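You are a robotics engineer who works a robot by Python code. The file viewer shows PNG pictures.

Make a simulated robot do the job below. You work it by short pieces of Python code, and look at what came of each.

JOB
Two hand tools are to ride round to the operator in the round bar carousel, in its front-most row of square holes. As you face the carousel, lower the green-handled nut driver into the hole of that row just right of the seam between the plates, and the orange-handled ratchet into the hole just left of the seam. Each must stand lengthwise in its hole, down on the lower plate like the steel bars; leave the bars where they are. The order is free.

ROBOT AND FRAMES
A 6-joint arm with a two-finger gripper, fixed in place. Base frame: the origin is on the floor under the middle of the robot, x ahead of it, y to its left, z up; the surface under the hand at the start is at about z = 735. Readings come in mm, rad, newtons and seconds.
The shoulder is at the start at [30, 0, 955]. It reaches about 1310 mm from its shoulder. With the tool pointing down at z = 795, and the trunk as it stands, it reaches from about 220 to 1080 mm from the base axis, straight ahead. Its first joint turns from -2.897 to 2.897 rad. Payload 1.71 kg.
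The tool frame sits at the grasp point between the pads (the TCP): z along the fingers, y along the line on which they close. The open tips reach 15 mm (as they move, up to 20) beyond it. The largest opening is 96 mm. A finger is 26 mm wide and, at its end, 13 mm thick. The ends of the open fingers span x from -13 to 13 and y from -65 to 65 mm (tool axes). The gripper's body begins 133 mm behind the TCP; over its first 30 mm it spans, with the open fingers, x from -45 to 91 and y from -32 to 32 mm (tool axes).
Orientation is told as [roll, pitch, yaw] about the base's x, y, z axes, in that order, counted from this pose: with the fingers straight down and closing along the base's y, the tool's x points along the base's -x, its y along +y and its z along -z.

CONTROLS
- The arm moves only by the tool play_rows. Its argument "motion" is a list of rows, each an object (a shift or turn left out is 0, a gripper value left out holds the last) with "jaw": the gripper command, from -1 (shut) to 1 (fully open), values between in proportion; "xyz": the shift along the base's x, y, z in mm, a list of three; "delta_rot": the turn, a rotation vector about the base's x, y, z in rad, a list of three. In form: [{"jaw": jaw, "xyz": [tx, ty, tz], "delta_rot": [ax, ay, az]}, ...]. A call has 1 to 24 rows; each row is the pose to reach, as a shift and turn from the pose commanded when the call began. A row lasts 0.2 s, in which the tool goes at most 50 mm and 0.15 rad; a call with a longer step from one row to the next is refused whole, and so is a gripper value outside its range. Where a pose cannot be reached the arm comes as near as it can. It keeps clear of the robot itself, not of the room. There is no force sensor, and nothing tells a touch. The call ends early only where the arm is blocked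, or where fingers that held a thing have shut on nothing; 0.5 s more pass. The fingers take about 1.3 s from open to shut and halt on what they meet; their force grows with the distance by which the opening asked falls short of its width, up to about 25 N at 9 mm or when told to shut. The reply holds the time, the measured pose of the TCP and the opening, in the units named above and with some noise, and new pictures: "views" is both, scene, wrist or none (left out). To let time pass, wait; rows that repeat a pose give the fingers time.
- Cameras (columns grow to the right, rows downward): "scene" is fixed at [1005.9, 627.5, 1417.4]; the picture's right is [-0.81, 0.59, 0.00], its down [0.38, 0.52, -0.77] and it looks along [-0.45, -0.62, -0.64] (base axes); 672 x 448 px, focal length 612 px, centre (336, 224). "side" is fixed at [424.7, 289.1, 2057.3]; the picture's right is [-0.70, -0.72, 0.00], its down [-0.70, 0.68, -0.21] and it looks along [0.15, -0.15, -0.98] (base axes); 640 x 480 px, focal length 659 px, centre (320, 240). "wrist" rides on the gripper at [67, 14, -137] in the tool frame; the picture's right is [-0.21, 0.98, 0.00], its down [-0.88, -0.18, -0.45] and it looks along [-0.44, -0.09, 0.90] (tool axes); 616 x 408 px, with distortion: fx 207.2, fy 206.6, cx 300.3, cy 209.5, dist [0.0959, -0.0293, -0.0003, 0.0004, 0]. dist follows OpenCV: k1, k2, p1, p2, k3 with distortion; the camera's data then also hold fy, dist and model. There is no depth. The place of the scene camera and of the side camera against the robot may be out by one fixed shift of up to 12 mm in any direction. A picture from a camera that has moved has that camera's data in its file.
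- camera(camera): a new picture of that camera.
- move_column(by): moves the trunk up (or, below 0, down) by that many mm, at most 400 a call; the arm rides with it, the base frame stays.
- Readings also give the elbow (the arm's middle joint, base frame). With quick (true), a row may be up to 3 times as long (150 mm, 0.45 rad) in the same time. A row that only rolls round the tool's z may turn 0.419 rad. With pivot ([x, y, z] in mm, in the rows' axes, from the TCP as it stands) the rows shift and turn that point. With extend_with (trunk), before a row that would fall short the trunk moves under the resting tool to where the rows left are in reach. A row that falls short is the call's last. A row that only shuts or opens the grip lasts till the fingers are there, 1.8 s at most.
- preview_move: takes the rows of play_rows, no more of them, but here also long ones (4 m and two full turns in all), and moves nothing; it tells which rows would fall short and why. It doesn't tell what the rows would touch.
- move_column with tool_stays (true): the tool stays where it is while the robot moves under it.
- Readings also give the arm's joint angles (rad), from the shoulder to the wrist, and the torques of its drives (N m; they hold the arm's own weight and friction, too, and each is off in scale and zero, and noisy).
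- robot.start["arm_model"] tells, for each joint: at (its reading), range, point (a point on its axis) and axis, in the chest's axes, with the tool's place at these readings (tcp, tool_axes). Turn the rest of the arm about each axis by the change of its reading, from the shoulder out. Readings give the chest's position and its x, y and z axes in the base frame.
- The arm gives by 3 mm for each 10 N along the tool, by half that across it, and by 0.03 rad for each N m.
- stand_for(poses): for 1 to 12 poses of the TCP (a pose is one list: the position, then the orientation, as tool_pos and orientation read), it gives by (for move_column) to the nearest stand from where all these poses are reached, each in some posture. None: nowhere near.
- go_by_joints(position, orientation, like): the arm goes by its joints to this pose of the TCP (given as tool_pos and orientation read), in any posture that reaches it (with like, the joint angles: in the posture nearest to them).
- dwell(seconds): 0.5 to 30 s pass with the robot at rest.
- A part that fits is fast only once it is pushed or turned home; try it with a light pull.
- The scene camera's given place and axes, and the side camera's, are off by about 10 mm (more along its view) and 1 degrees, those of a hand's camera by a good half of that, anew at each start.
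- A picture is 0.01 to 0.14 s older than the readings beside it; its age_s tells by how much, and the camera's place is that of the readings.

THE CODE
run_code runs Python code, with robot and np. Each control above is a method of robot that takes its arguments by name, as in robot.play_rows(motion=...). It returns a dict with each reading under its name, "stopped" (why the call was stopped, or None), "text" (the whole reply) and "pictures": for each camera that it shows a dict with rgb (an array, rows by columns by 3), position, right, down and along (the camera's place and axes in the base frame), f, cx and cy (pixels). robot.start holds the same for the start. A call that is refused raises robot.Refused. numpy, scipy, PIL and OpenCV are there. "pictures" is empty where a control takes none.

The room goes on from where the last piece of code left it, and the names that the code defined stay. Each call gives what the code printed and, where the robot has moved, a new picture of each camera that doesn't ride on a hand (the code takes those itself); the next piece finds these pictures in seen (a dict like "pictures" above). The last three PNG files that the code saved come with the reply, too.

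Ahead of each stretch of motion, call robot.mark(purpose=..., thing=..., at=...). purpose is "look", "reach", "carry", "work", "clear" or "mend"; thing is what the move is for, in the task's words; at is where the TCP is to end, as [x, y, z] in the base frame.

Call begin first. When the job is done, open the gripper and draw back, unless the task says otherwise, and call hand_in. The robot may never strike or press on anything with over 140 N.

Request:
begin()

```text
The code runs in /workdir/runs/start0.
clock: 0.0
tool_pos: [540.8, -28.2, 1022.4]
orientation: [0.0, 0.003, -0.002]
finger_gap: 96.2
joint angles: [0.058, -0.075, 0.0, 1.948, 0.0, 1.557, -0.056]
joint torques: [1.13, -15.53, -0.08, -15.28, -0.02, 0.23, -0.24]
elbow: [-5.2, 3.6, 1452.0]
trunk travel left (down, up): [-122.0, 268.0]
chest position: [13.8, 0.1, 954.1]
chest axes: [[0.9999, 0.0, -0.0156], [0.0, 1.0, 0.0], [0.0156, 0.0, 0.9999]]
at 0 s; pictures: scene, side
```

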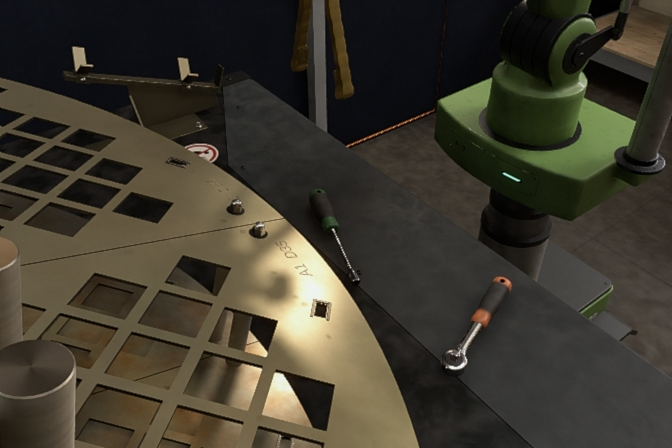

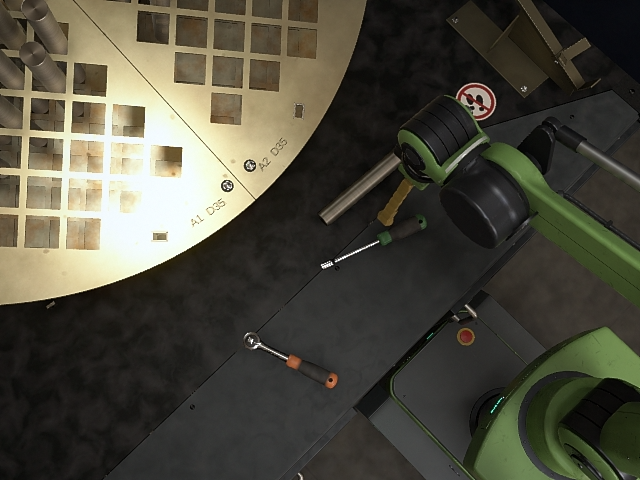

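```python
from PIL import Image
import json
s=robot.start
for k,v in s.items():
    if k!='pictures': print(k, v)
P={}
for c in ['scene','side','wrist']:
    r=robot.camera(camera=c)
    p=r['pictures'][c]; P[c]=p
    print(c,{k:v for k,v in p.items() if k!='rgb'})
    im=Image.fromarray(p['rgb']); im.resize((im.width*2,im.height*2),Image.LANCZOS).save(f'{c}0.png')
```

```text
stopped None
text clock: 0.0
tool_pos: [540.8, -28.2, 1022.4]
orientation: [0.0, 0.003, -0.002]
finger_gap: 96.2
joint angles: [0.058, -0.075, 0.0, 1.948, 0.0, 1.557, -0.056]
joint torques: [1.13, -15.53, -0.08, -15.28, -0.02, 0.23, -0.24]
elbow: [-5.2, 3.6, 1452.0]
trunk travel left (down, up): [-122.0, 268.0]
chest position: [13.8, 0.1, 954.1]
chest axes: [[0.9999, 0.0, -0.0156], [0.0, 1.0, 0.0], [0.0156, 0.0, 0.9999]]
clock 0.0
tool_pos [540.8, -28.2, 1022.4]
orientation [0.0, 0.003, -0.002]
finger_gap 96.2
joint angles [0.058, -0.075, 0.0, 1.948, 0.0, 1.557, -0.056]
joint torques [1.13, -15.53, -0.08, -15.28, -0.02, 0.23, -0.24]
elbow [-5.2, 3.6, 1452.0]
trunk travel left (down, up) [-122.0, 268.0]
chest position [13.8, 0.1, 954.1]
chest axes [[0.9999, 0.0, -0.0156], [0.0, 1.0, 0.0], [0.0156, 0.0, 0.9999]]
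arm_model {'at': [0.05672, -0.07418, 0.0, 1.94849, 0.0007, 1.55631, -0.05672], 'range': [[-2.86234, 2.86234], [-0.90757, 1.46608], [0.0, 0.0], [0.48869, 2.9147], [-2.86234, 2.86234], [-2.00713, 2.00713], [-3.00197, 3.00197]], 'point': [[17.9, 0.0, -177.3], [15.1, 0.0, 0.6], [1.7, 0.6, 149.8], [-29.6, 2.1, 497.8], [400.6, -22.2, 334.6], [500.4, -27.9, 336.1], [502.4, -27.9, 271.1]], 'axis': [[0.0156, 0.0, -0.9999], [0.0, 0.0, 0.0], [0.0, 0.0, 0.0], [0.0, 0.0, 0.0], [0.9983, -0.0568, 0.0156], [0.0567, 0.9984, 0.0016], [0.0301, -0.0001, -0.9996]], 'slides': [False, False, False, False, False, False, False], 'tcp': [508.0, -27.9, 84.2], 'tool_axes': [[-0.9996, 0.0001, -0.0301], [0.0001, 1.0, -0.0001], [0.0301, -0.0001, -0.9996]]}
scene {'position': array([1005.9,  627.5, 1417.4]), 'right': array([-0.8096,  0.5869,  0.    ]), 'down': array([ 0.3773,  0.5205, -0.766 ]), 'along': array([-0.4496, -0.6202, -0.6428]), 'f': 612.5, 'cx': 336.0, 'cy': 224.0, 'age_s': 0.094}
side {'position': array([ 424.7,  289.1, 2057.3]), 'right': array([-0.6972, -0.7169,  0.    ]), 'down': array([-0.7007,  0.6813, -0.2118]), 'along': array([ 0.1518, -0.1476, -0.9773]), 'f': 659.4, 'cx': 320.0, 'cy': 240.0, 'age_s': 0.122}
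wrist {'position': array([ 473.5,  -13.9, 1161.2]), 'right': array([ 0.2072,  0.9783, -0.001 ]), 'down': array([ 0.8771, -0.1854,  0.443 ]), 'along': array([ 0.4332, -0.0926, -0.8965]), 'f': 207.2, 'cx': 300.3, 'cy': 209.5, 'fy': 206.6, 'dist': array([ 0.0959, -0.0293, -0.0003,  0.0004,  0.    ]), 'model': 'radial', 'age_s': 0.034}
at 0 s; pictures: scene0.png, side0.png, wrist0.png
```

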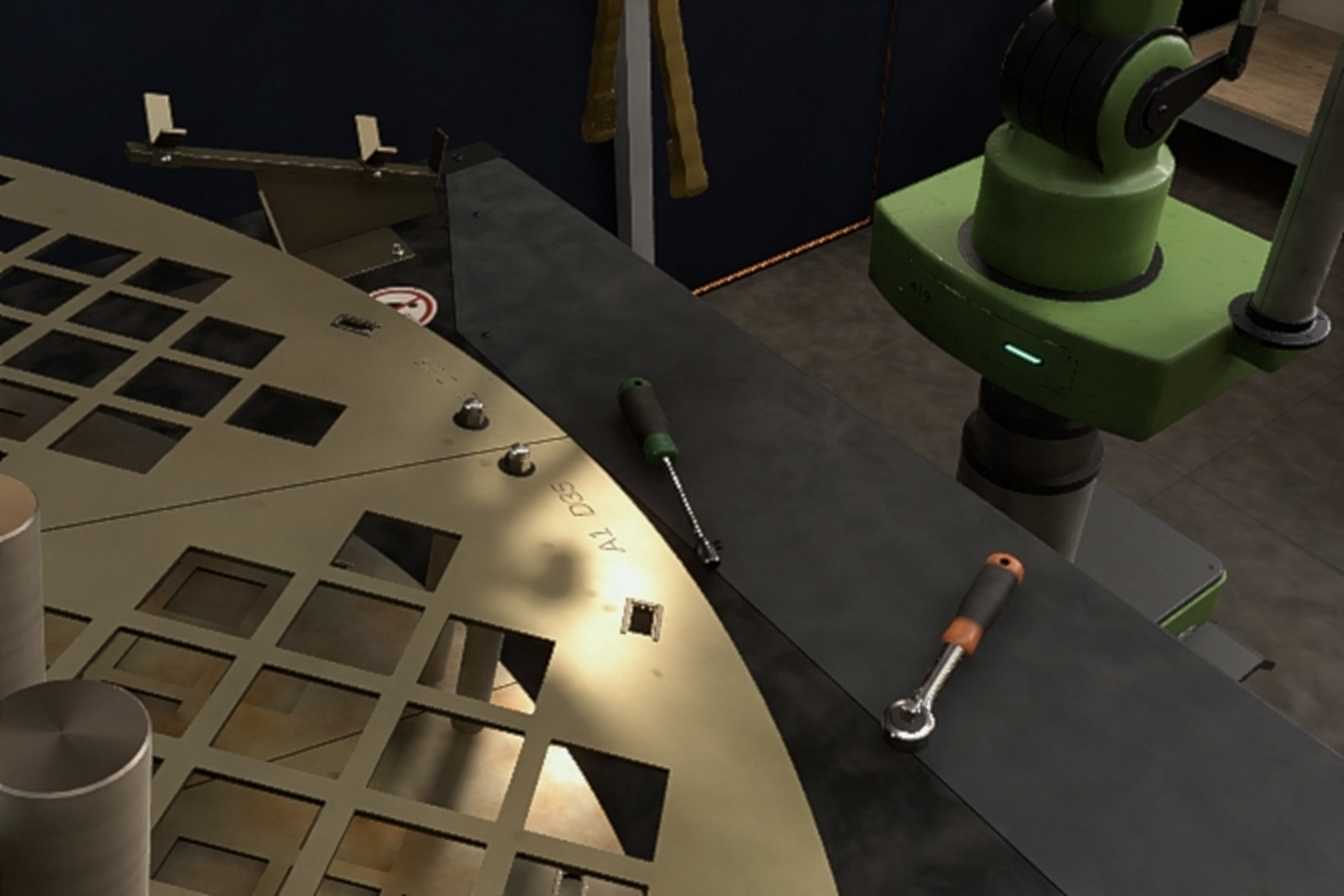

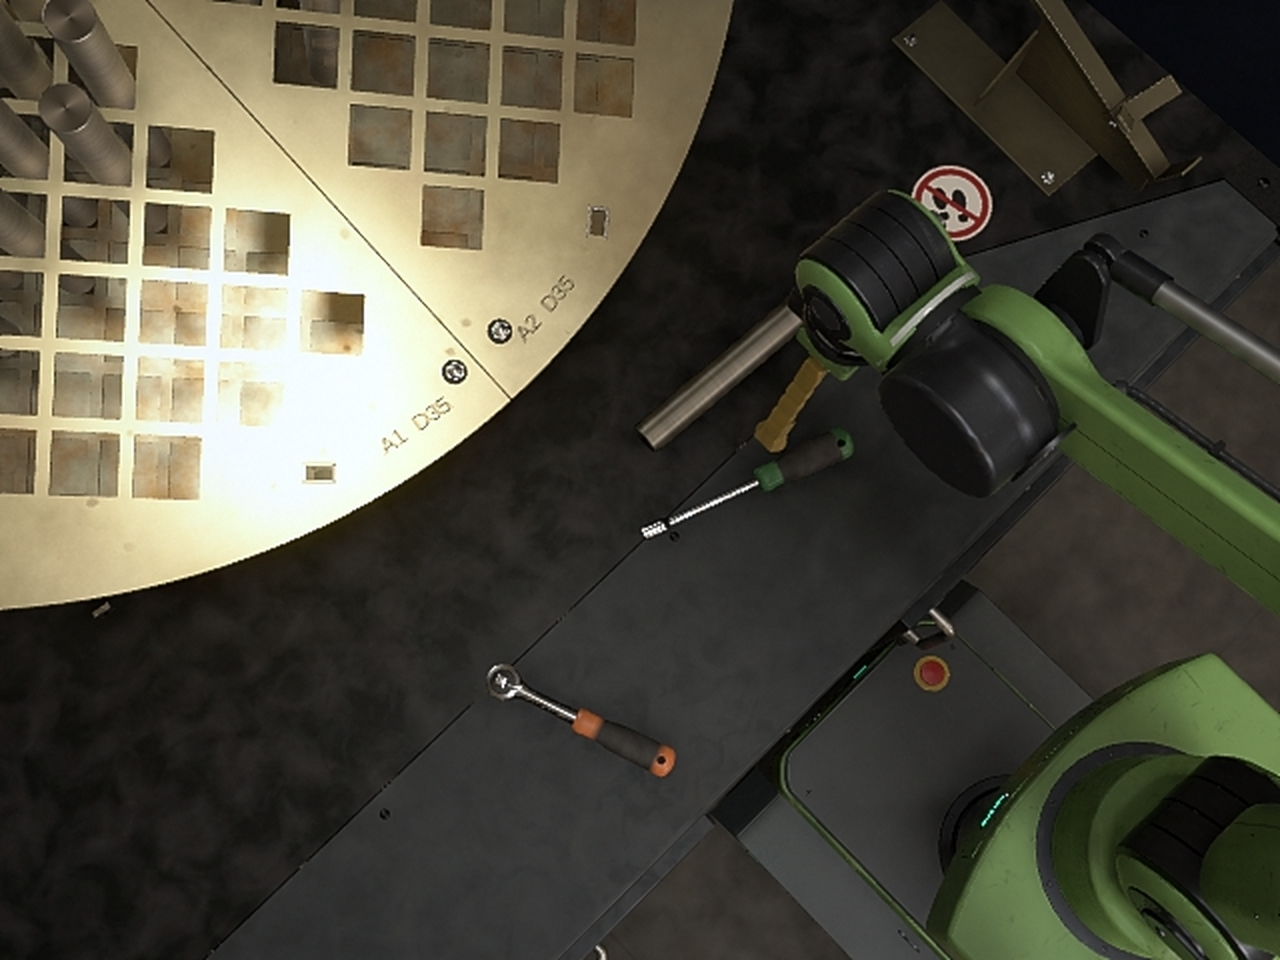

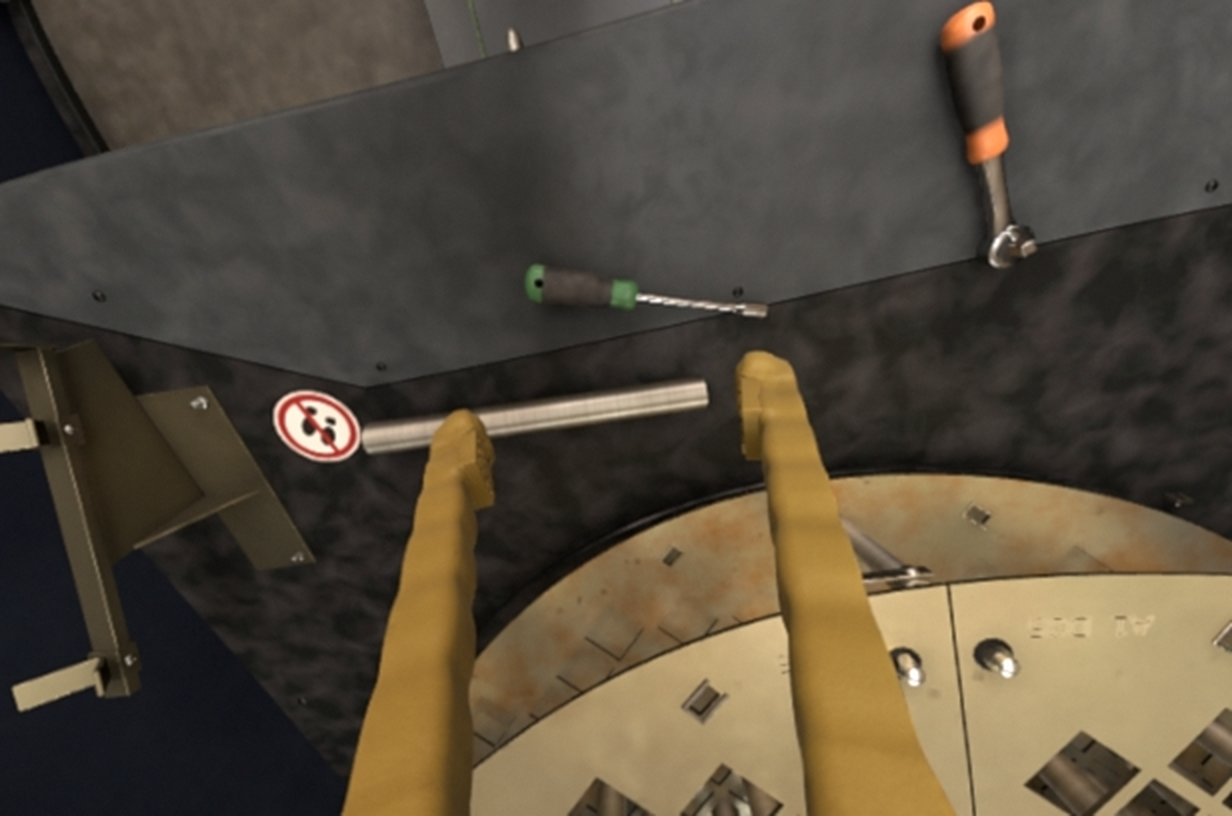

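```python
import cv2
from PIL import ImageDraw
def ray(p,u,v):
    if 'dist' in p:
        K=np.array([[p['f'],0,p['cx']],[0,p['fy'],p['cy']],[0,0,1.]])
        x,y=cv2.undistortPointsIter(np.array([[[u,v]]],float),K,np.array(p['dist']),None,None,(3,100,1e-9))[0,0]
    else:
        x=(u-p['cx'])/p['f']; y=(v-p['cy'])/p['f']
    d=x*np.array(p['right'])+y*np.array(p['down'])+np.array(p['along'])
    return np.array(p['position'],float), d/np.linalg.norm(d)
def proj(p,X):
    X=np.atleast_2d(np.array(X,float))-np.array(p['position'])
    c=np.stack([X@np.array(p['right']),X@np.array(p['down']),X@np.array(p['along'])],1)
    x=c[:,0]/c[:,2]; y=c[:,1]/c[:,2]
    if 'dist' in p:
        k1,k2,p1,p2,k3=p['dist']; r2=x*x+y*y; f=1+k1*r2+k2*r2*r2+k3*r2**3
        xd=x*f+2*p1*x*y+p2*(r2+2*x*x); yd=y*f+p1*(r2+2*y*y)+2*p2*x*y
        return np.stack([p['cx']+p['f']*xd,p['cy']+p['fy']*yd],1)
    return np.stack([p['cx']+p['f']*x,p['cy']+p['f']*y],1)
def onz(p,u,v,z):
    o,d=ray(p,u,v); return o+d*(z-o[2])/d[2]
def tri(obs):
    A=np.zeros((3,3));b=np.zeros(3);R=[]
    for p,u,v in obs:
        o,d=ray(p,u,v); M=np.eye(3)-np.outer(d,d);A+=M;b+=M@o;R.append((o,M))
    X=np.linalg.solve(A,b)
    return X,[round(float(np.linalg.norm(M@(X-o))),1) for o,M in R]
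def crop(p,box,s,name,gamma=1.0,step=10,pts=None):
    a=p['rgb'] if isinstance(p,dict) else p
    a=(255*(a/255.)**gamma).astype(np.uint8)
    im=Image.fromarray(a).crop(box); im=im.resize((im.width*s,im.height*s),Image.BICUBIC)
    d=ImageDraw.Draw(im)
    # ticks: coordinate u means pixel edge coordinates (0 = left edge)
    for u in range((box[0]//step+1)*step,box[2],step):
        x=(u-box[0])*s; d.line([x,0,x,6],fill=(0,255,255)); d.text((x+2,6),str(u),fill=(0,255,255))
    for v in range((box[1]//step+1)*step,box[3],step):
        y=(v-box[1])*s; d.line([0,y,6,y],fill=(0,255,255)); d.text((8,y-4),str(v),fill=(0,255,255))
    if pts is not None:
        for u,v in pts:
            x=(u-box[0])*s;y=(v-box[1])*s; d.ellipse([x-2,y-2,x+2,y+2],outline=(255,0,0))
    im.save(name)
def avg(c,n=8):
    ps=[robot.camera(camera=c)['pictures'][c] for i in range(n)]
    p=dict(ps[-1]); p['rgb']=np.mean([q['rgb'].astype(float) for q in ps],0).astype(np.uint8)
    for k in ['position','right','down','along']: p[k]=np.mean([q[k] for q in ps],0)
    return p
for c in ['scene','side','wrist']: P[c]=avg(c)
crop(P['scene'],(100,140,350,340),5,'a.png')
crop(P['side'],(100,70,320,260),5,'b.png')
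crop(P['wrist'],(316,220,616,408),4,'c.png')
print(robot.camera(camera='wrist')['text'])
```

```text
taken
at 0 s; pictures: a.png, b.png, c.png
```

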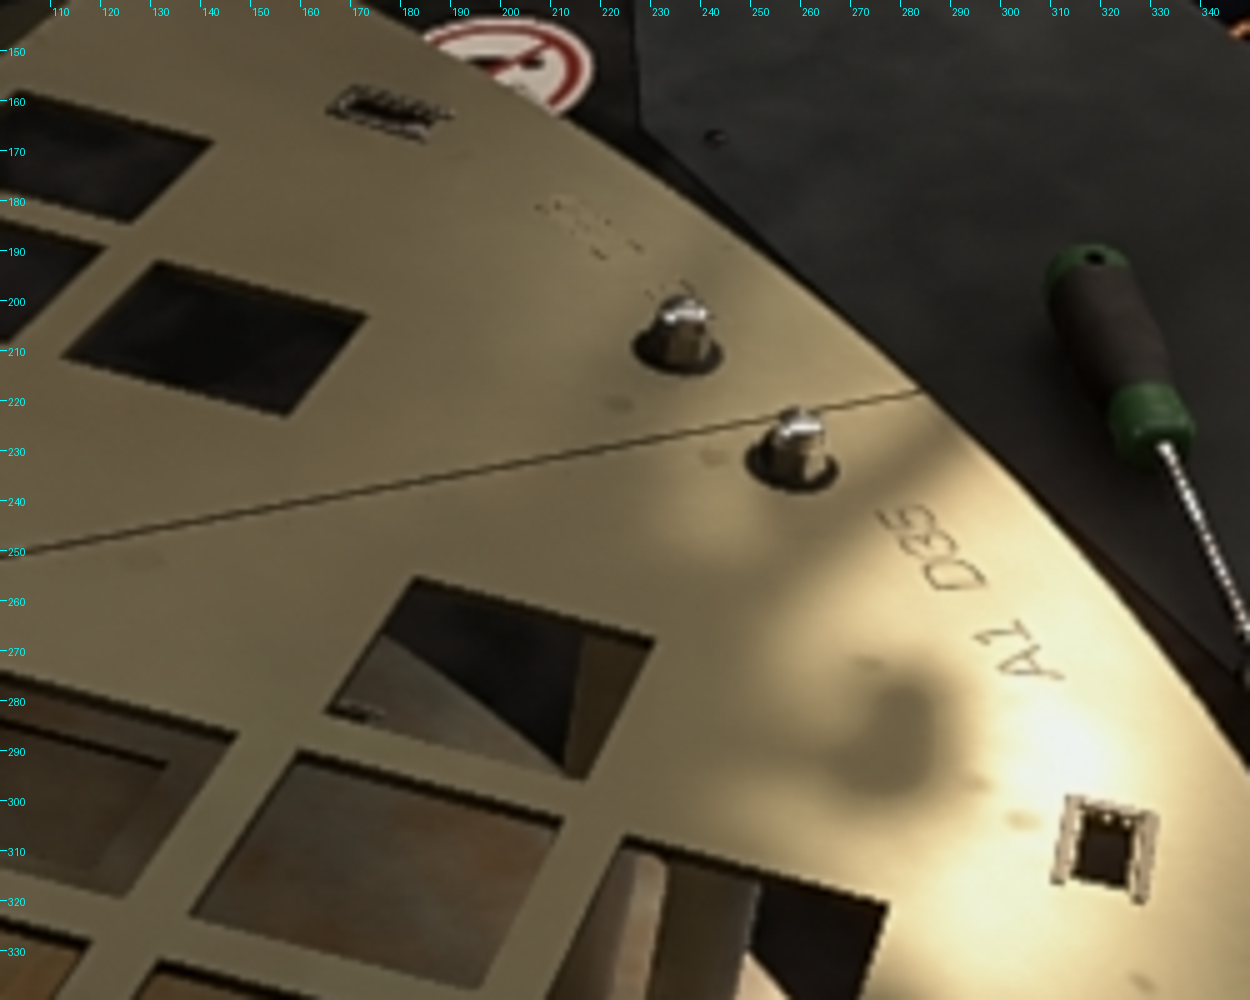

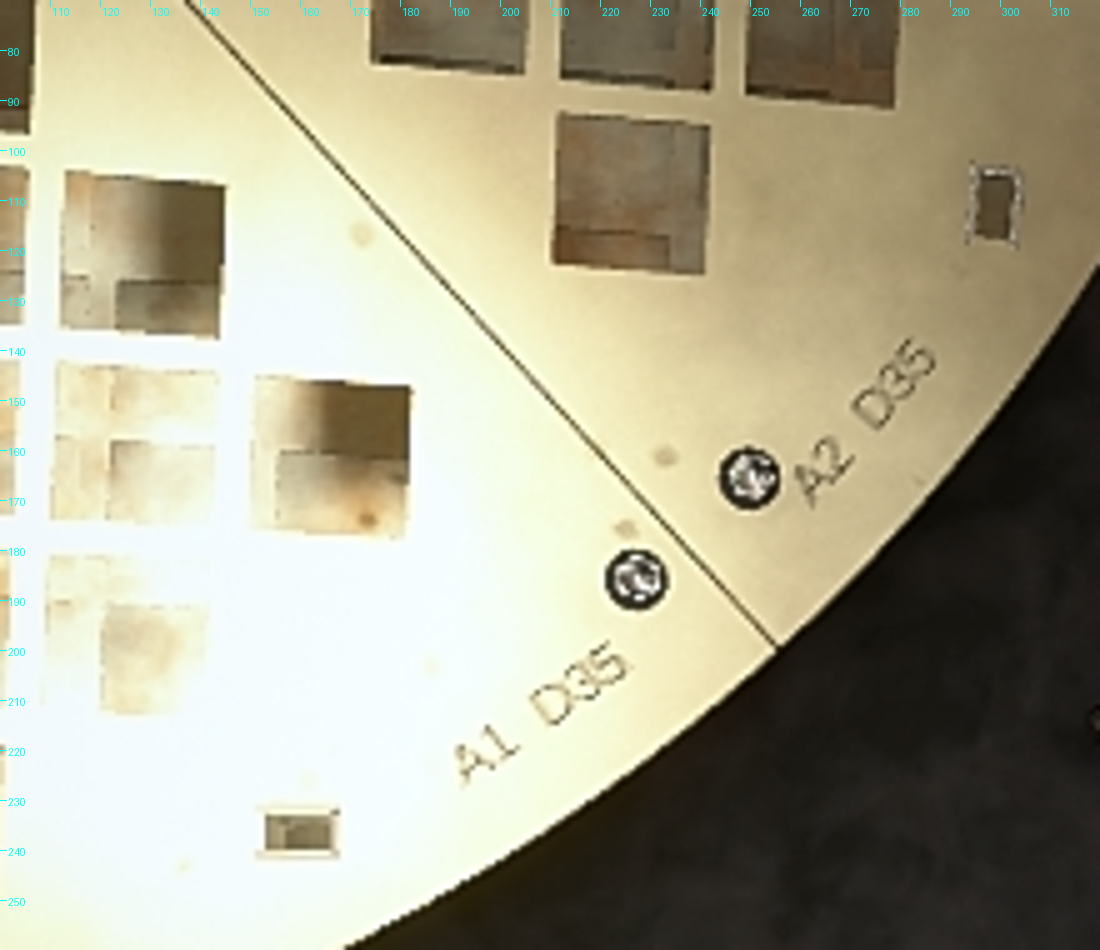

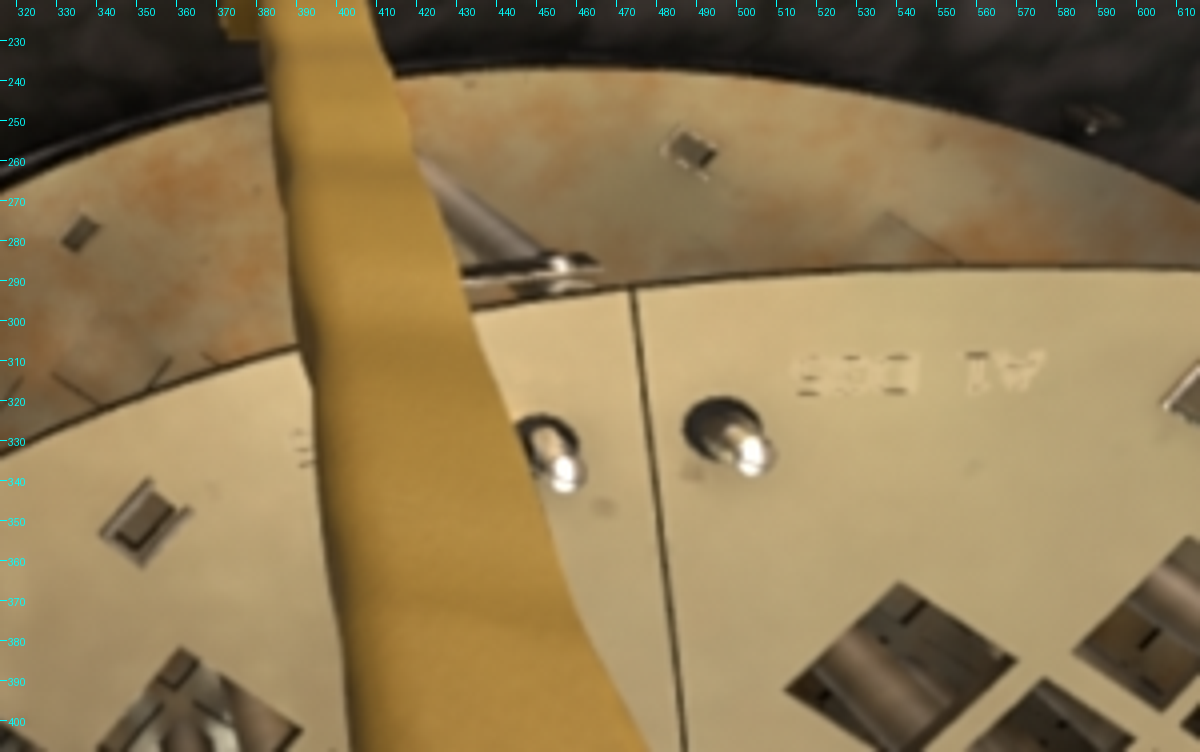

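```python
crop(P['scene'],(295,175,535,385),5,'a.png',gamma=0.6)
crop(P['side'],(180,200,440,420),5,'b.png',gamma=0.6)
crop(P['wrist'],(250,0,616,200),4,'c.png',gamma=0.7)
```

```text
at 0 s; pictures: a.png, b.png, c.png
```

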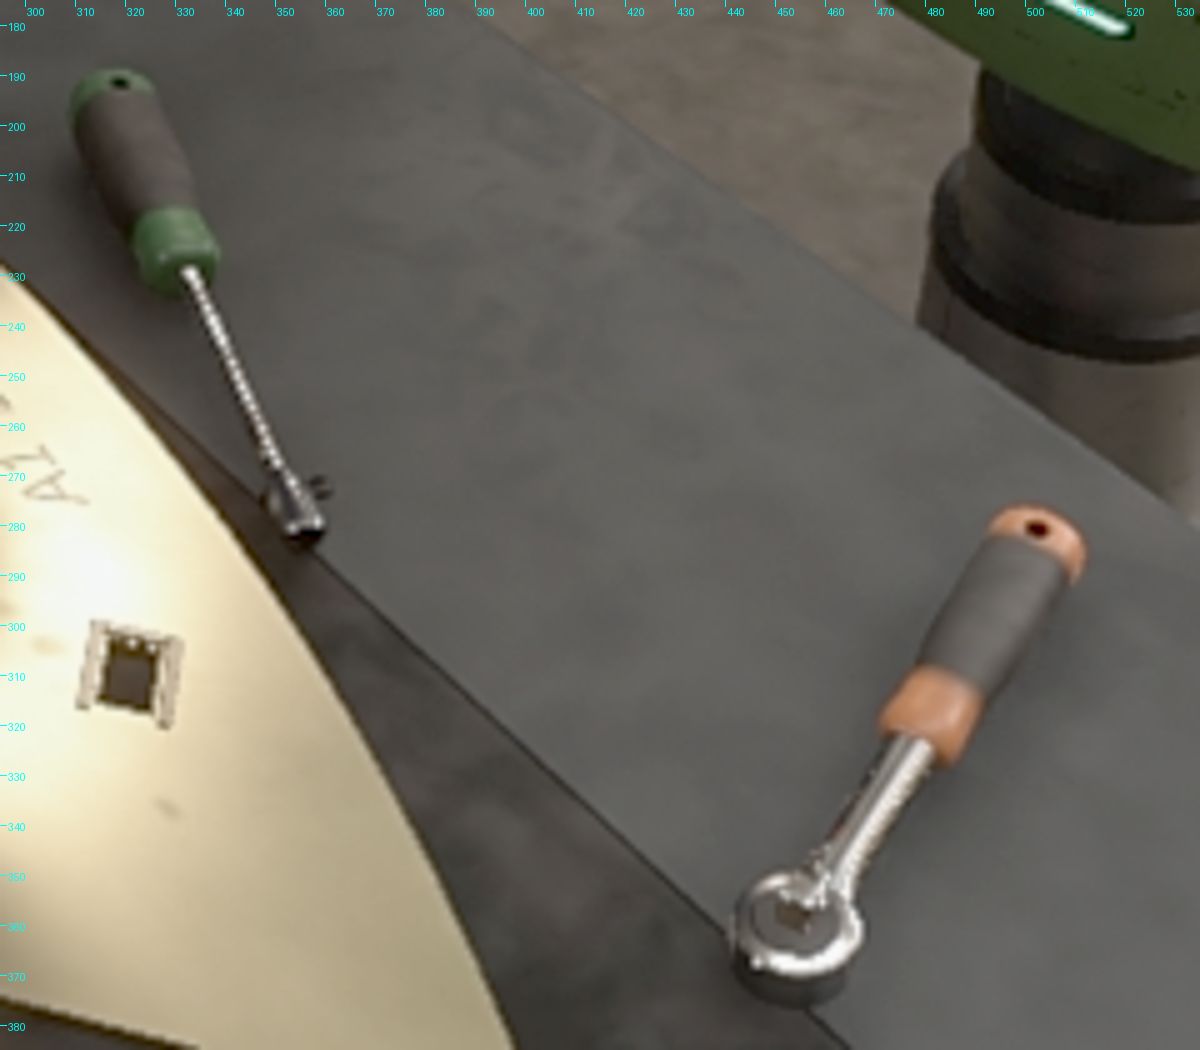

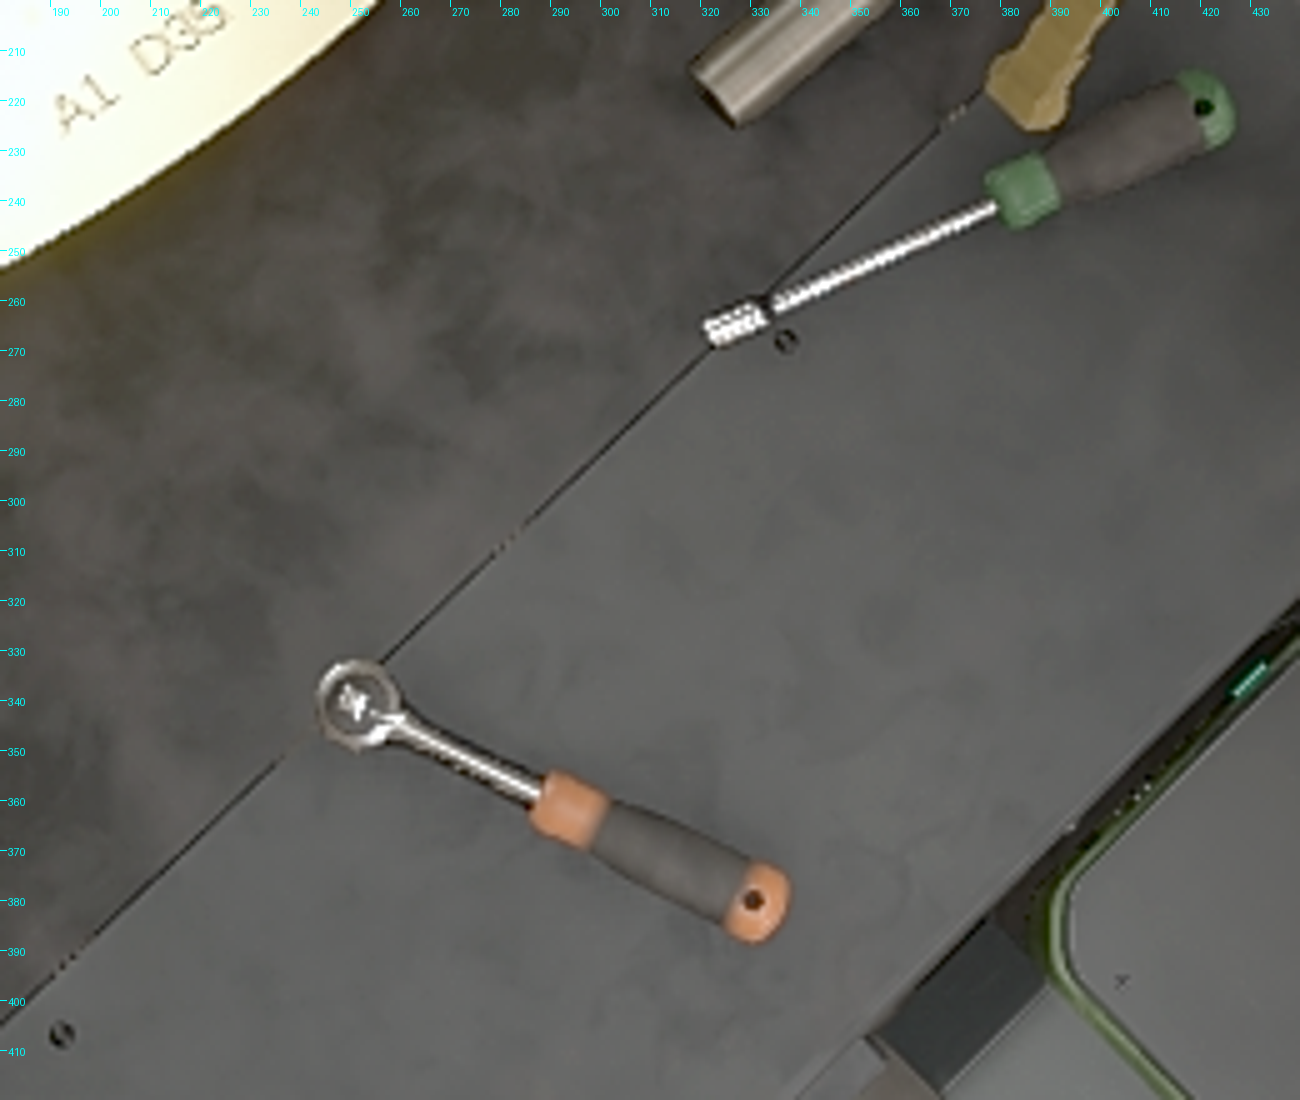

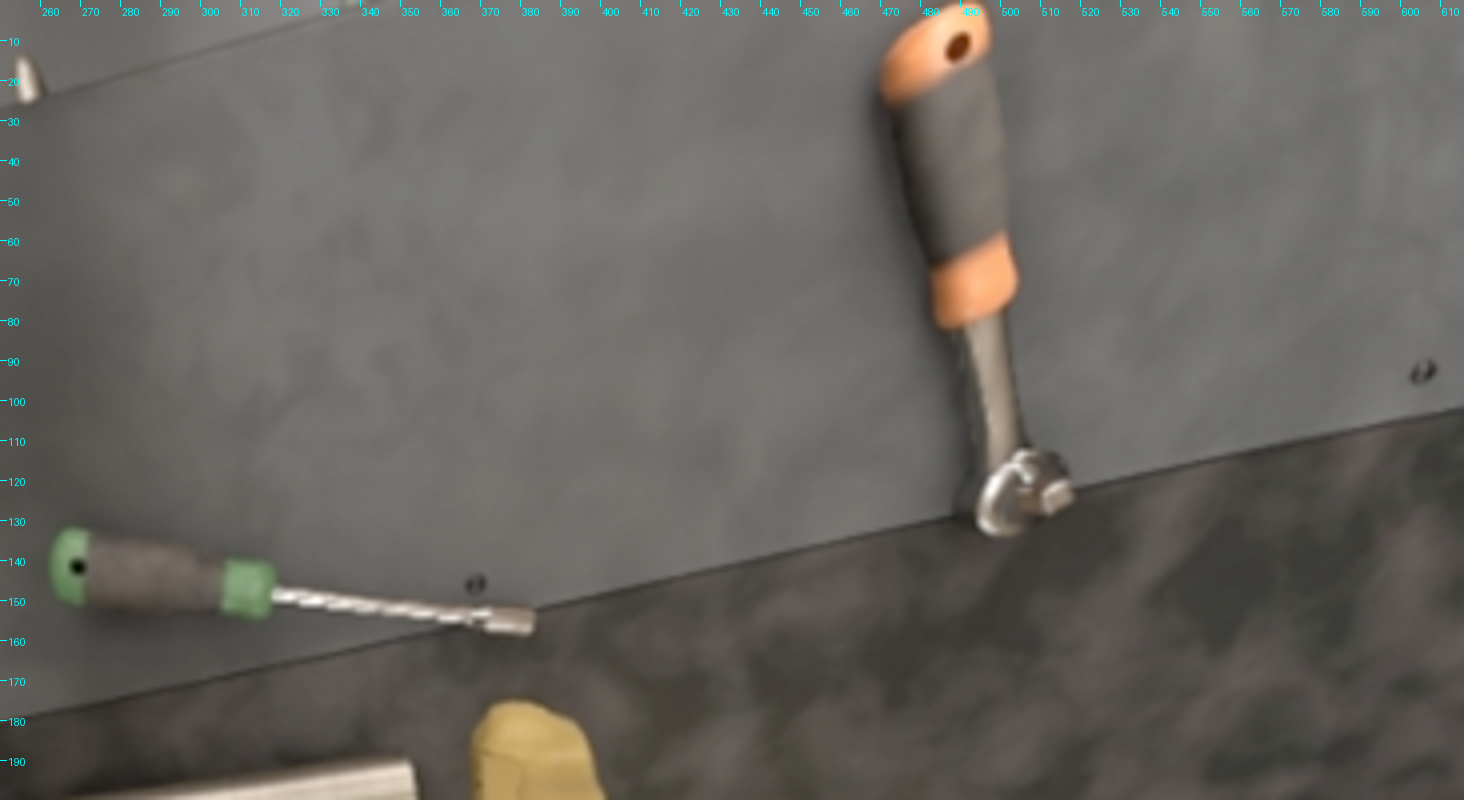

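```python
crop(P['scene'],(50,0,370,200),4,'a.png',gamma=0.55)
crop(P['side'],(430,0,640,160),6,'b.png',gamma=0.55)
crop(P['wrist'],(0,120,400,408),3,'c.png',gamma=0.7,step=20)
```

```text
at 0 s; pictures: a.png, b.png, c.png
```

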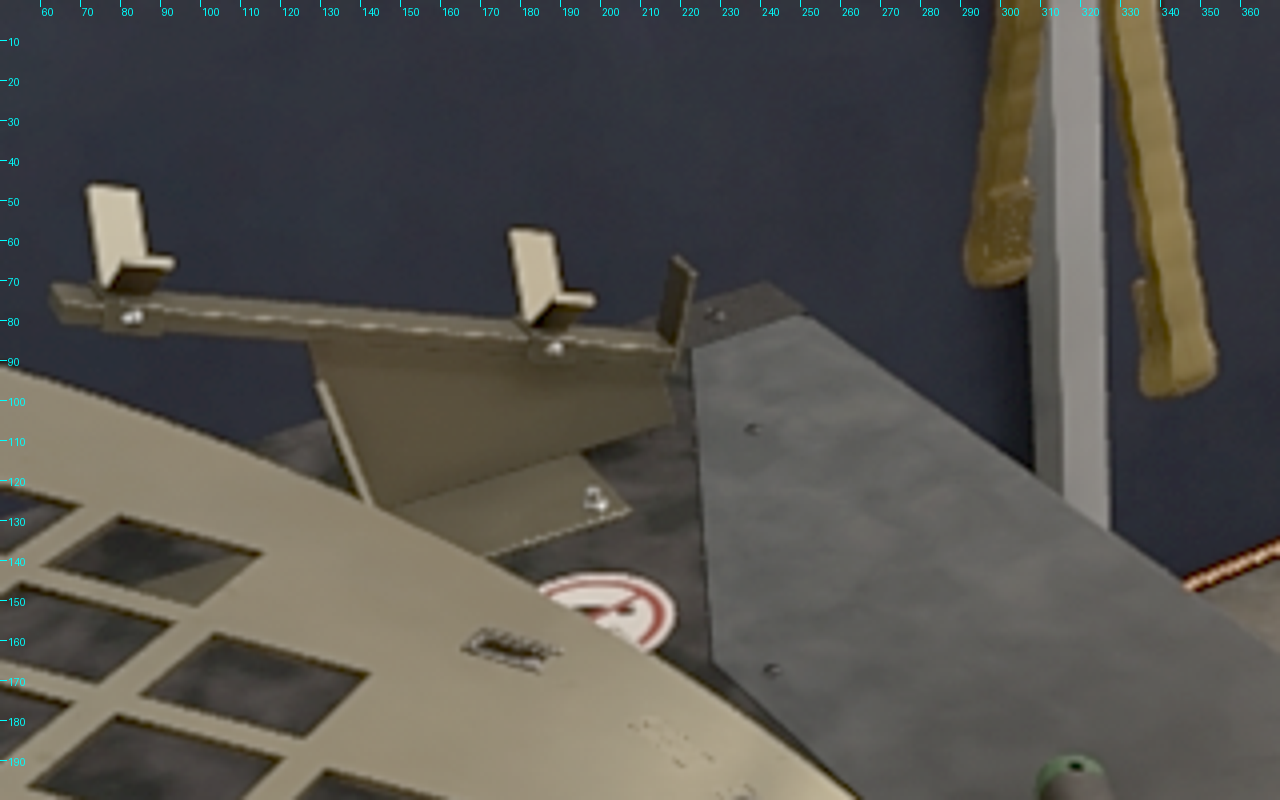

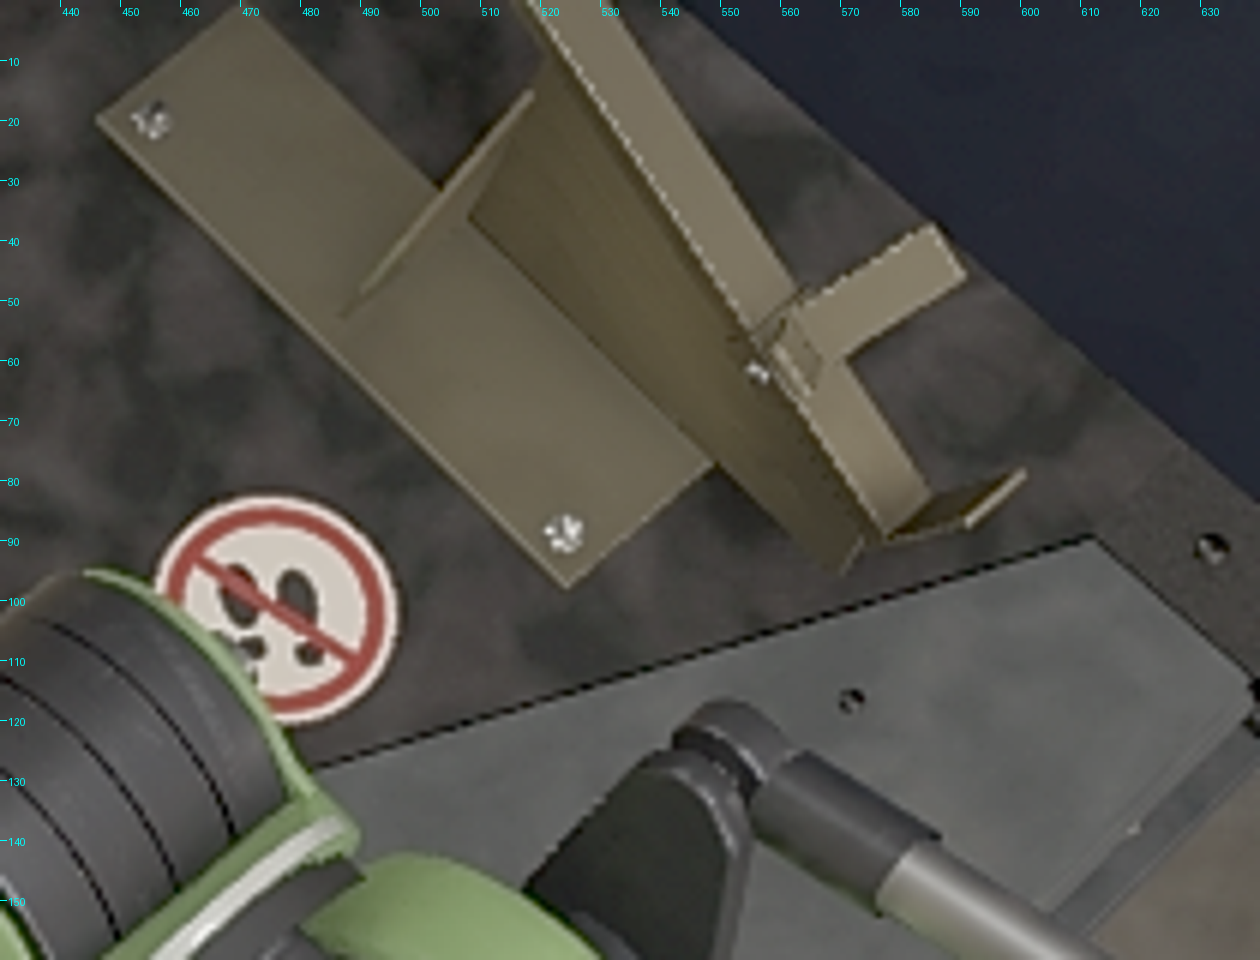

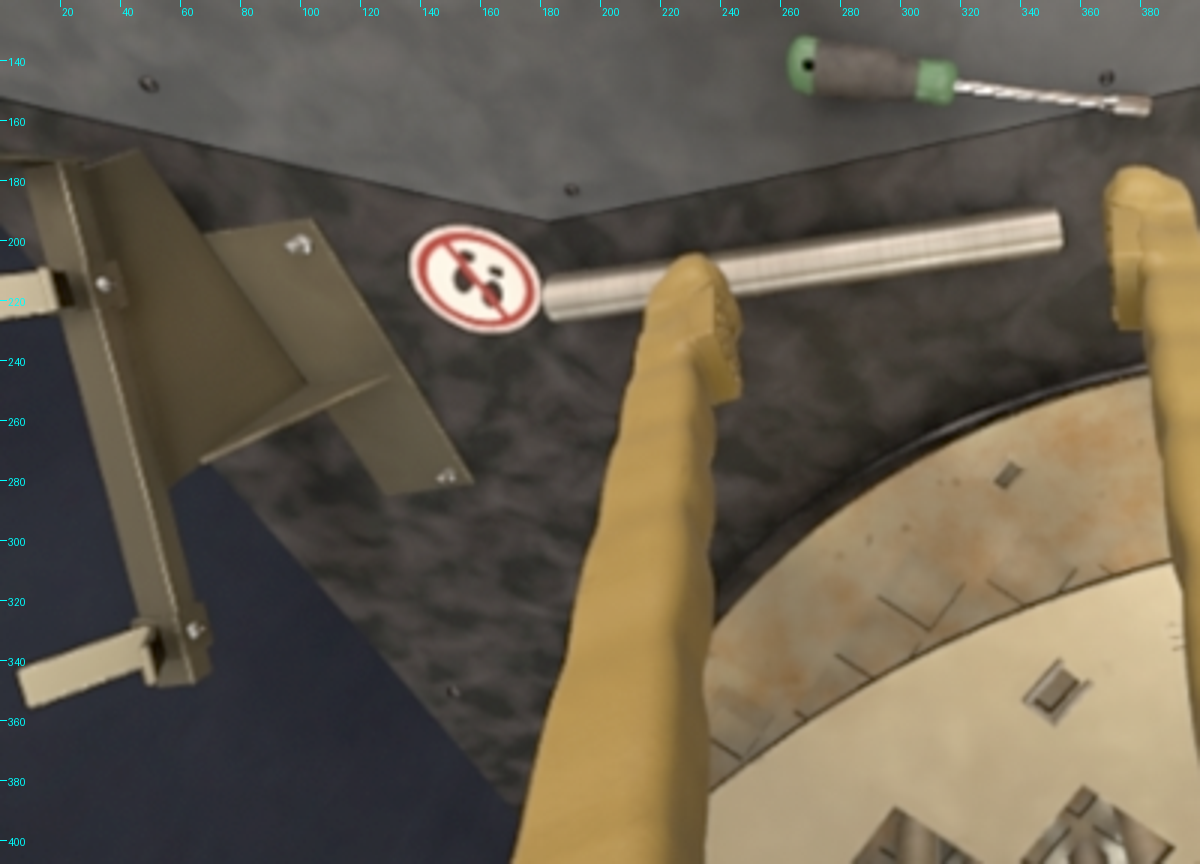

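```python
from scipy.optimize import least_squares
from scipy.spatial.transform import Rotation as Rot
np.set_printoptions(precision=2,suppress=True,linewidth=160)
V={'sc':P['scene'],'si':P['side'],'w0':P['wrist']}
OBS={
'Lf':{'si':(181.0,177.8),'sc':(231.2,267.4),'w0':(540.7,365.2)},
'Lr':{'si':(182.3,146.8),'sc':(182.8,255.0),'w0':(511.7,392.3)},
'Lb':{'si':(150.8,144.7),'sc':(164.8,282.2)},
'Ll':{'si':(149.8,175.6),'sc':(217.0,296.0),'w0':(570.5,385)},
'Rf':{'si':(241.0,124.8),'sc':(174.0,203.0),'w0':(361.3,381.5)},
'Rr':{'si':(242.2,94.8),'sc':(131.2,191.8)},
'Rb':{'si':(211.4,92.2),'sc':(112.0,211.4)},
'Rl':{'si':(210.2,122.6),'sc':(157.8,223.2),'w0':(391.5,402)},
'seam':{'si':(255.6,199.6),'sc':(284.8,218.2),'w0':(474,291.8)},
'wa1':{'si':(227.4,185.6),'sc':(258.4,232.4),'w0':(496.7,327.5)},
'sqR':{'si':(299,111),'sc':(177.5,162.3),'w0':(352,350.3)},
'R2f':{'si':(279,91.6),'sc':(142.8,168.2),'w0':(298.7,388.7)},
'gh':{'si':(420.8,221.2),'sc':(319,191.4),'w0':(269.5,141.5)},
'oh':{'si':(330.7,380),'sc':(502.4,280.6),'w0':(489.5,11.6)},
's1':{'si':(337.2,268.2),'sc':(358.8,272.6),'w0':(368.9,145.7)},
's2':{'si':(192.3,406.8),'w0':(605.8,92.8)},
's3':{'sc':(243,167.3),'w0':(190.7,183.2)},
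's4':{'si':(571.8,116.5),'sc':(238.4,107.2),'w0':(49.7,148)},
's5':{'si':(631.8,91.3),'sc':(228.8,78.8)},
'c1':{'si':(524.3,97.3),'sc':(208,127.6),'w0':(103.5,192.7)},
'c2':{'si':(446,19.6),'w0':(157.5,280.7)},
'c3':{'sc':(228,165.3),'w0':(183.5,193)},
'c4':{'si':(611.8,89.6),'sc':(223,87.3)},
'b1':{'si':(556.2,61.8),'sc':(188.5,86.8),'w0':(34.5,214.5)},
'b2':{'sc':(83,79),'w0':(65.3,329.7)},
'gneck':{'si':(379,241.3),'sc':(332.5,228.5),'w0':(318.3,148.3)},
'gtip':{'si':(321.5,267),'sc':(356.3,282),'w0':(383.5,155.3)},
}
def fixcam(k,p,x):
    i={'sc':0,'si':6}.get(k[:2],12)
    t=x[i:i+3]; r=x[i+3:i+6]
    A=np.stack([p['right'],p['down'],p['along']],1)
    U,_,Vt=np.linalg.svd(A); A=U@Vt
    q=dict(p); q['position']=np.array(p['position'])+A@t+(x[18:21] if i<12 else 0)
    B=A@Rot.from_rotvec(r).as_matrix(); q['right'],q['down'],q['along']=B.T
    return q
KNOWN=[]
def bundle(extra=None,verbose=True):
    names=list(OBS)
    X0=np.array([tri([(V[k],*uv) for k,uv in OBS[n].items()])[0] for n in names])
    sig=np.array([6,6,10,.012,.012,.012]*2+[3.5,3.5,5,.008,.008,.008]+[6,6,6])
    top=[n for n in ['Lf','Lr','Lb','Ll','Rf','Rr','Rb','Rl','seam','R2f'] if n in OBS]
    def res(z,ret=False):
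        x=z[:21]; X=dict(zip(names,z[21:].reshape(-1,3)))
        C={k:fixcam(k,p,x) for k,p in V.items()}
        r=[x/sig]; e={}
        for n in names:
            for k,uv in OBS[n].items():
                d=proj(C[k],X[n])[0]-uv; r.append(d/0.4); e[n,k]=d
        zt=np.array([X[n][2] for n in top]); r.append((zt-zt.mean())/0.3)
        zs=np.array([X[n][2] for n in ['s1','s2','s3','s4']]); r.append((zs-zs.mean())/0.3)
        if extra: r.append(extra(x,X,C))
        if ret: return x,X,C,e
        return np.concatenate(r)
    s=least_squares(res,np.r_[np.zeros(21),X0.ravel()],x_scale=np.r_[sig,np.ones(X0.size)*3],loss='soft_l1',f_scale=2)
    x,X,C,e=res(s.x,True)
    cov=np.linalg.inv(s.jac.T@s.jac); sd=np.sqrt(np.diag(cov))
    if verbose:
        print('cams',np.round(x/sig,2))
        for i,n in enumerate(names): print(n,X[n],'sd',sd[21+3*i:24+3*i].round(1),{k:round(float(np.linalg.norm(e[n,k])),1) for k in OBS[n]})
    return x,X,C
cx_,X,C=bundle()
```

```text
cams [  0.79   2.07   4.21   7.9    9.57  -9.1   -1.51 -10.37   0.58  -8.88   6.33  -0.89  -0.2   -0.45  -6.13  27.15  -3.89  -0.56   3.43  -0.01  -3.29]
Lf [752.47 204.84 969.43] sd [ 9.9  4.6 15.1] {'si': 0.4, 'sc': 0.7, 'w0': 0.8}
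Lr [787.48 169.4  970.29] sd [10.2  4.5 15.1] {'si': 0.7, 'sc': 1.5, 'w0': 2.6}
Lb [820.27 198.11 970.26] sd [10.3  4.8 15.1] {'si': 4.8, 'sc': 0.9}
Ll [787.36 238.81 971.04] sd [10.2  5.  15.1] {'si': 1.1, 'sc': 1.6, 'w0': 0.5}
Rf [751.65  71.56 969.45] sd [ 9.9  4.2 15.1] {'si': 1.2, 'sc': 3.2, 'w0': 61.0}
Rr [786.39  36.9  969.44] sd [10.2  4.3 15.1] {'si': 0.5, 'sc': 0.8}
Rb [820.96  69.07 970.19] sd [10.4  4.5 15.1] {'si': 1.8, 'sc': 1.0}
Rl [786.77 105.81 969.75] sd [10.1  4.4 15.1] {'si': 1.1, 'sc': 1.0, 'w0': 62.8}
seam [644.5  140.37 966.1 ] sd [ 9.1  4.1 15.1] {'si': 1.4, 'sc': 6.5, 'w0': 0.8}
wa1 [694.11 160.98 965.91] sd [ 9.5  4.2 15.1] {'si': 1.7, 'sc': 0.5, 'w0': 0.3}
sqR [705.49 -12.33 962.85] sd [ 9.7  4.2 15.1] {'si': 2.6, 'sc': 1.1, 'w0': 5.5}
R2f [750.98 -15.39 969.56] sd [10.   4.3 15.1] {'si': 2.3, 'sc': 4.8, 'w0': 53.0}
gh [417.76 -69.75 814.53] sd [ 9.2  4.4 16.4] {'si': 1.4, 'sc': 0.3, 'w0': 0.7}
oh [328.98 260.37 831.14] sd [ 8.8  5.  16.5] {'si': 1.0, 'sc': 1.7, 'w0': 1.2}
s1 [462.15 103.66 780.23] sd [ 9.3  4.1 16.5] {'si': 1.1, 'sc': 0.8, 'w0': 0.1}
s2 [466.56 477.13 780.36] sd [ 9.4  7.2 16.6] {'si': 0.4, 'w0': 0.3}
s3 [ 460.36 -244.29  780.12] sd [ 9.9  5.9 16.6] {'sc': 2.0, 'w0': 1.1}
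s4 [ 345.85 -466.48  780.6 ] sd [10.7  8.7 16.6] {'si': 4.0, 'sc': 1.2, 'w0': 1.4}
s5 [ 303.58 -581.47  797.27] sd [10.8 10.2 17. ] {'si': 0.5, 'sc': 0.6}
c1 [ 443.7  -419.15  772.85] sd [10.4  7.9 16.8] {'si': 1.1, 'sc': 0.3, 'w0': 0.6}
c2 [ 681.78 -454.29  702.14] sd [12.1  9.1 17.6] {'si': 0.2, 'w0': 0.2}
c3 [ 475.69 -273.4   767.29] sd [10.1  6.2 16.7] {'sc': 0.7, 'w0': 0.8}
c4 [ 333.14 -556.97  790.28] sd [10.7  9.8 17. ] {'si': 0.1, 'sc': 0.1}
b1 [ 455.67 -485.25  836.38] sd [10.3  8.7 16.3] {'si': 0.7, 'sc': 0.0, 'w0': 0.6}
b2 [ 663.63 -494.39  868.93] sd [10.9  8.8 15.8] {'sc': 2.1, 'w0': 0.6}
gneck [445.63  10.96 797.27] sd [ 9.3  4.  16.5] {'si': 0.8, 'sc': 0.2, 'w0': 0.5}
gtip [484.78 124.73 785.53] sd [ 9.4  4.1 16.5] {'si': 1.3, 'sc': 0.3, 'w0': 0.3}
at 0 s; pictures: none, as the robot has not moved
```

```python
del OBS['Rf']['w0'],OBS['Rl']['w0']
OBS['R2f']['w0']=(361.3,381.5)
for n in OBS: print(n,*tri([(V[k],*uv) for k,uv in OBS[n].items()]))
cx_,X,C=bundle()
```

```text
Lf [831.81 219.21 996.25] [3.6, 4.7, 1.2]
Lr [ 866.59  183.45 1006.12] [2.1, 2.9, 0.8]
Lb [ 900.28  219.89 1018.75] [1.9, 1.9]
Ll [ 865.64  254.93 1007.21] [2.7, 3.7, 1.3]
Rf [832.68  82.54 991.59] [2.8, 2.8]
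Rr [ 867.33   46.16 1000.82] [1.9, 1.9]
Rb [ 901.33   83.94 1013.48] [1.0, 1.0]
Rl [ 866.58  120.33 1004.5 ] [2.1, 2.1]
seam [726.67 151.09 963.13] [4.4, 6.2, 1.9]
wa1 [773.51 171.06 979.24] [3.9, 5.2, 1.4]
sqR [787.44  -8.78 979.73] [4.3, 3.7, 1.7]
R2f [833.22  -4.4  992.98] [4.3, 3.2, 2.3]
gh [517.8  -82.66 766.71] [7.5, 8.5, 2.0]
oh [421.01 261.   766.65] [11.8, 11.6, 0.6]
s1 [568.94 100.08 741.84] [8.4, 8.8, 0.5]
s2 [568.25 499.23 731.38] [2.6, 2.6]
s3 [ 572.92 -274.91  733.5 ] [2.6, 2.6]
s4 [ 455.   -497.49  726.54] [9.1, 7.1, 2.8]
s5 [ 402.81 -637.81  721.92] [8.9, 8.9]
c1 [ 555.2  -453.04  730.9 ] [7.6, 5.2, 2.9]
c2 [ 787.05 -443.5   759.79] [0.8, 0.8]
c3 [ 591.64 -301.71  730.54] [2.8, 2.8]
c4 [ 435.1  -609.21  721.21] [7.9, 7.9]
b1 [ 556.02 -521.64  800.06] [8.2, 5.7, 4.5]
b2 [ 765.99 -532.39  879.  ] [4.1, 4.1]
gneck [549.27   3.23 755.84] [9.2, 9.4, 1.2]
gtip [591.08 122.65 752.71] [8.0, 9.1, 1.1]
cams [  1.38   1.19   5.83  10.74  11.14 -10.16 -13.07 -15.9    1.5  -12.06  12.57  -1.49  -0.5   -0.43 -11.81  28.73  -5.47  -0.26   4.62   0.47  -4.13]
Lf [740.26 205.38 986.32] sd [12.6  5.  20.6] {'si': 0.6, 'sc': 0.1, 'w0': 0.3}
Lr [773.96 170.92 987.54] sd [12.8  4.9 20.6] {'si': 0.2, 'sc': 0.3, 'w0': 0.5}
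Lb [806.74 201.73 987.12] sd [12.9  5.2 20.6] {'si': 2.2, 'sc': 1.0}
Ll [774.38 238.66 987.94] sd [12.8  5.3 20.6] {'si': 0.1, 'sc': 0.5, 'w0': 0.8}
Rf [738.4   78.33 986.16] sd [12.6  4.7 20.6] {'si': 0.7, 'sc': 1.0}
Rr [771.65  42.43 986.34] sd [12.8  4.8 20.6] {'si': 0.2, 'sc': 0.2}
Rb [805.71  74.96 986.96] sd [12.9  4.9 20.6] {'si': 1.1, 'sc': 1.0}
Rl [772.24 111.01 986.69] sd [12.7  4.8 20.6] {'si': 0.5, 'sc': 0.5}
seam [634.66 143.09 981.85] sd [11.9  4.5 20.7] {'si': 0.6, 'sc': 2.3, 'w0': 1.0}
wa1 [682.09 161.51 983.93] sd [12.2  4.6 20.7] {'si': 0.4, 'sc': 0.2, 'w0': 0.4}
sqR [692.09  -7.96 982.95] sd [12.3  4.6 20.7] {'si': 0.8, 'sc': 0.5, 'w0': 0.5}
R2f [737.11  -4.62 985.97] sd [12.6  4.7 20.6] {'si': 1.2, 'sc': 1.4, 'w0': 0.5}
gh [400.48 -69.68 845.56] sd [12.3  4.7 22. ] {'si': 0.5, 'sc': 0.1, 'w0': 0.4}
oh [316.13 256.43 861.48] sd [11.9  5.4 22.2] {'si': 0.1, 'sc': 0.7, 'w0': 0.4}
s1 [444.65 100.96 809.28] sd [12.4  4.4 22. ] {'si': 0.3, 'sc': 0.7, 'w0': 0.3}
s2 [451.17 466.38 809.46] sd [12.5  7.4 22. ] {'si': 0.3, 'w0': 0.2}
s3 [ 439.44 -244.65  809.27] sd [12.9  6.2 22. ] {'sc': 1.0, 'w0': 0.6}
s4 [ 322.97 -469.14  809.75] sd [13.9  8.8 22. ] {'si': 3.3, 'sc': 4.1, 'w0': 1.6}
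s5 [ 281.11 -581.51  836.64] sd [13.7 10.4 22.6] {'si': 0.2, 'sc': 0.2}
c1 [ 422.11 -415.57  807.45] sd [13.3  8.2 22.2] {'si': 0.7, 'sc': 0.3, 'w0': 0.3}
c2 [ 648.28 -435.85  752.48] sd [14.5  8.9 22.2] {'si': 0.4, 'w0': 0.4}
c3 [ 454.85 -271.72  799.81] sd [13.1  6.5 22.1] {'sc': 0.5, 'w0': 0.6}
c4 [ 310.64 -556.2   828.77] sd [13.6 10.  22.5] {'si': 0.2, 'sc': 0.2}
b1 [ 436.07 -479.62  870.95] sd [13.1  8.9 21.8] {'si': 0.1, 'sc': 0.0, 'w0': 0.0}
b2 [ 640.92 -491.83  897.97] sd [13.5  9.2 21.2] {'sc': 0.1, 'w0': 0.1}
gneck [428.03   9.78 826.81] sd [12.4  4.4 22. ] {'si': 0.5, 'sc': 0.2, 'w0': 0.3}
gtip [467.35 121.69 813.13] sd [12.4  4.4 21.9] {'si': 0.4, 'sc': 0.1, 'w0': 0.4}
at 0 s; pictures: none, as the robot has not moved
```

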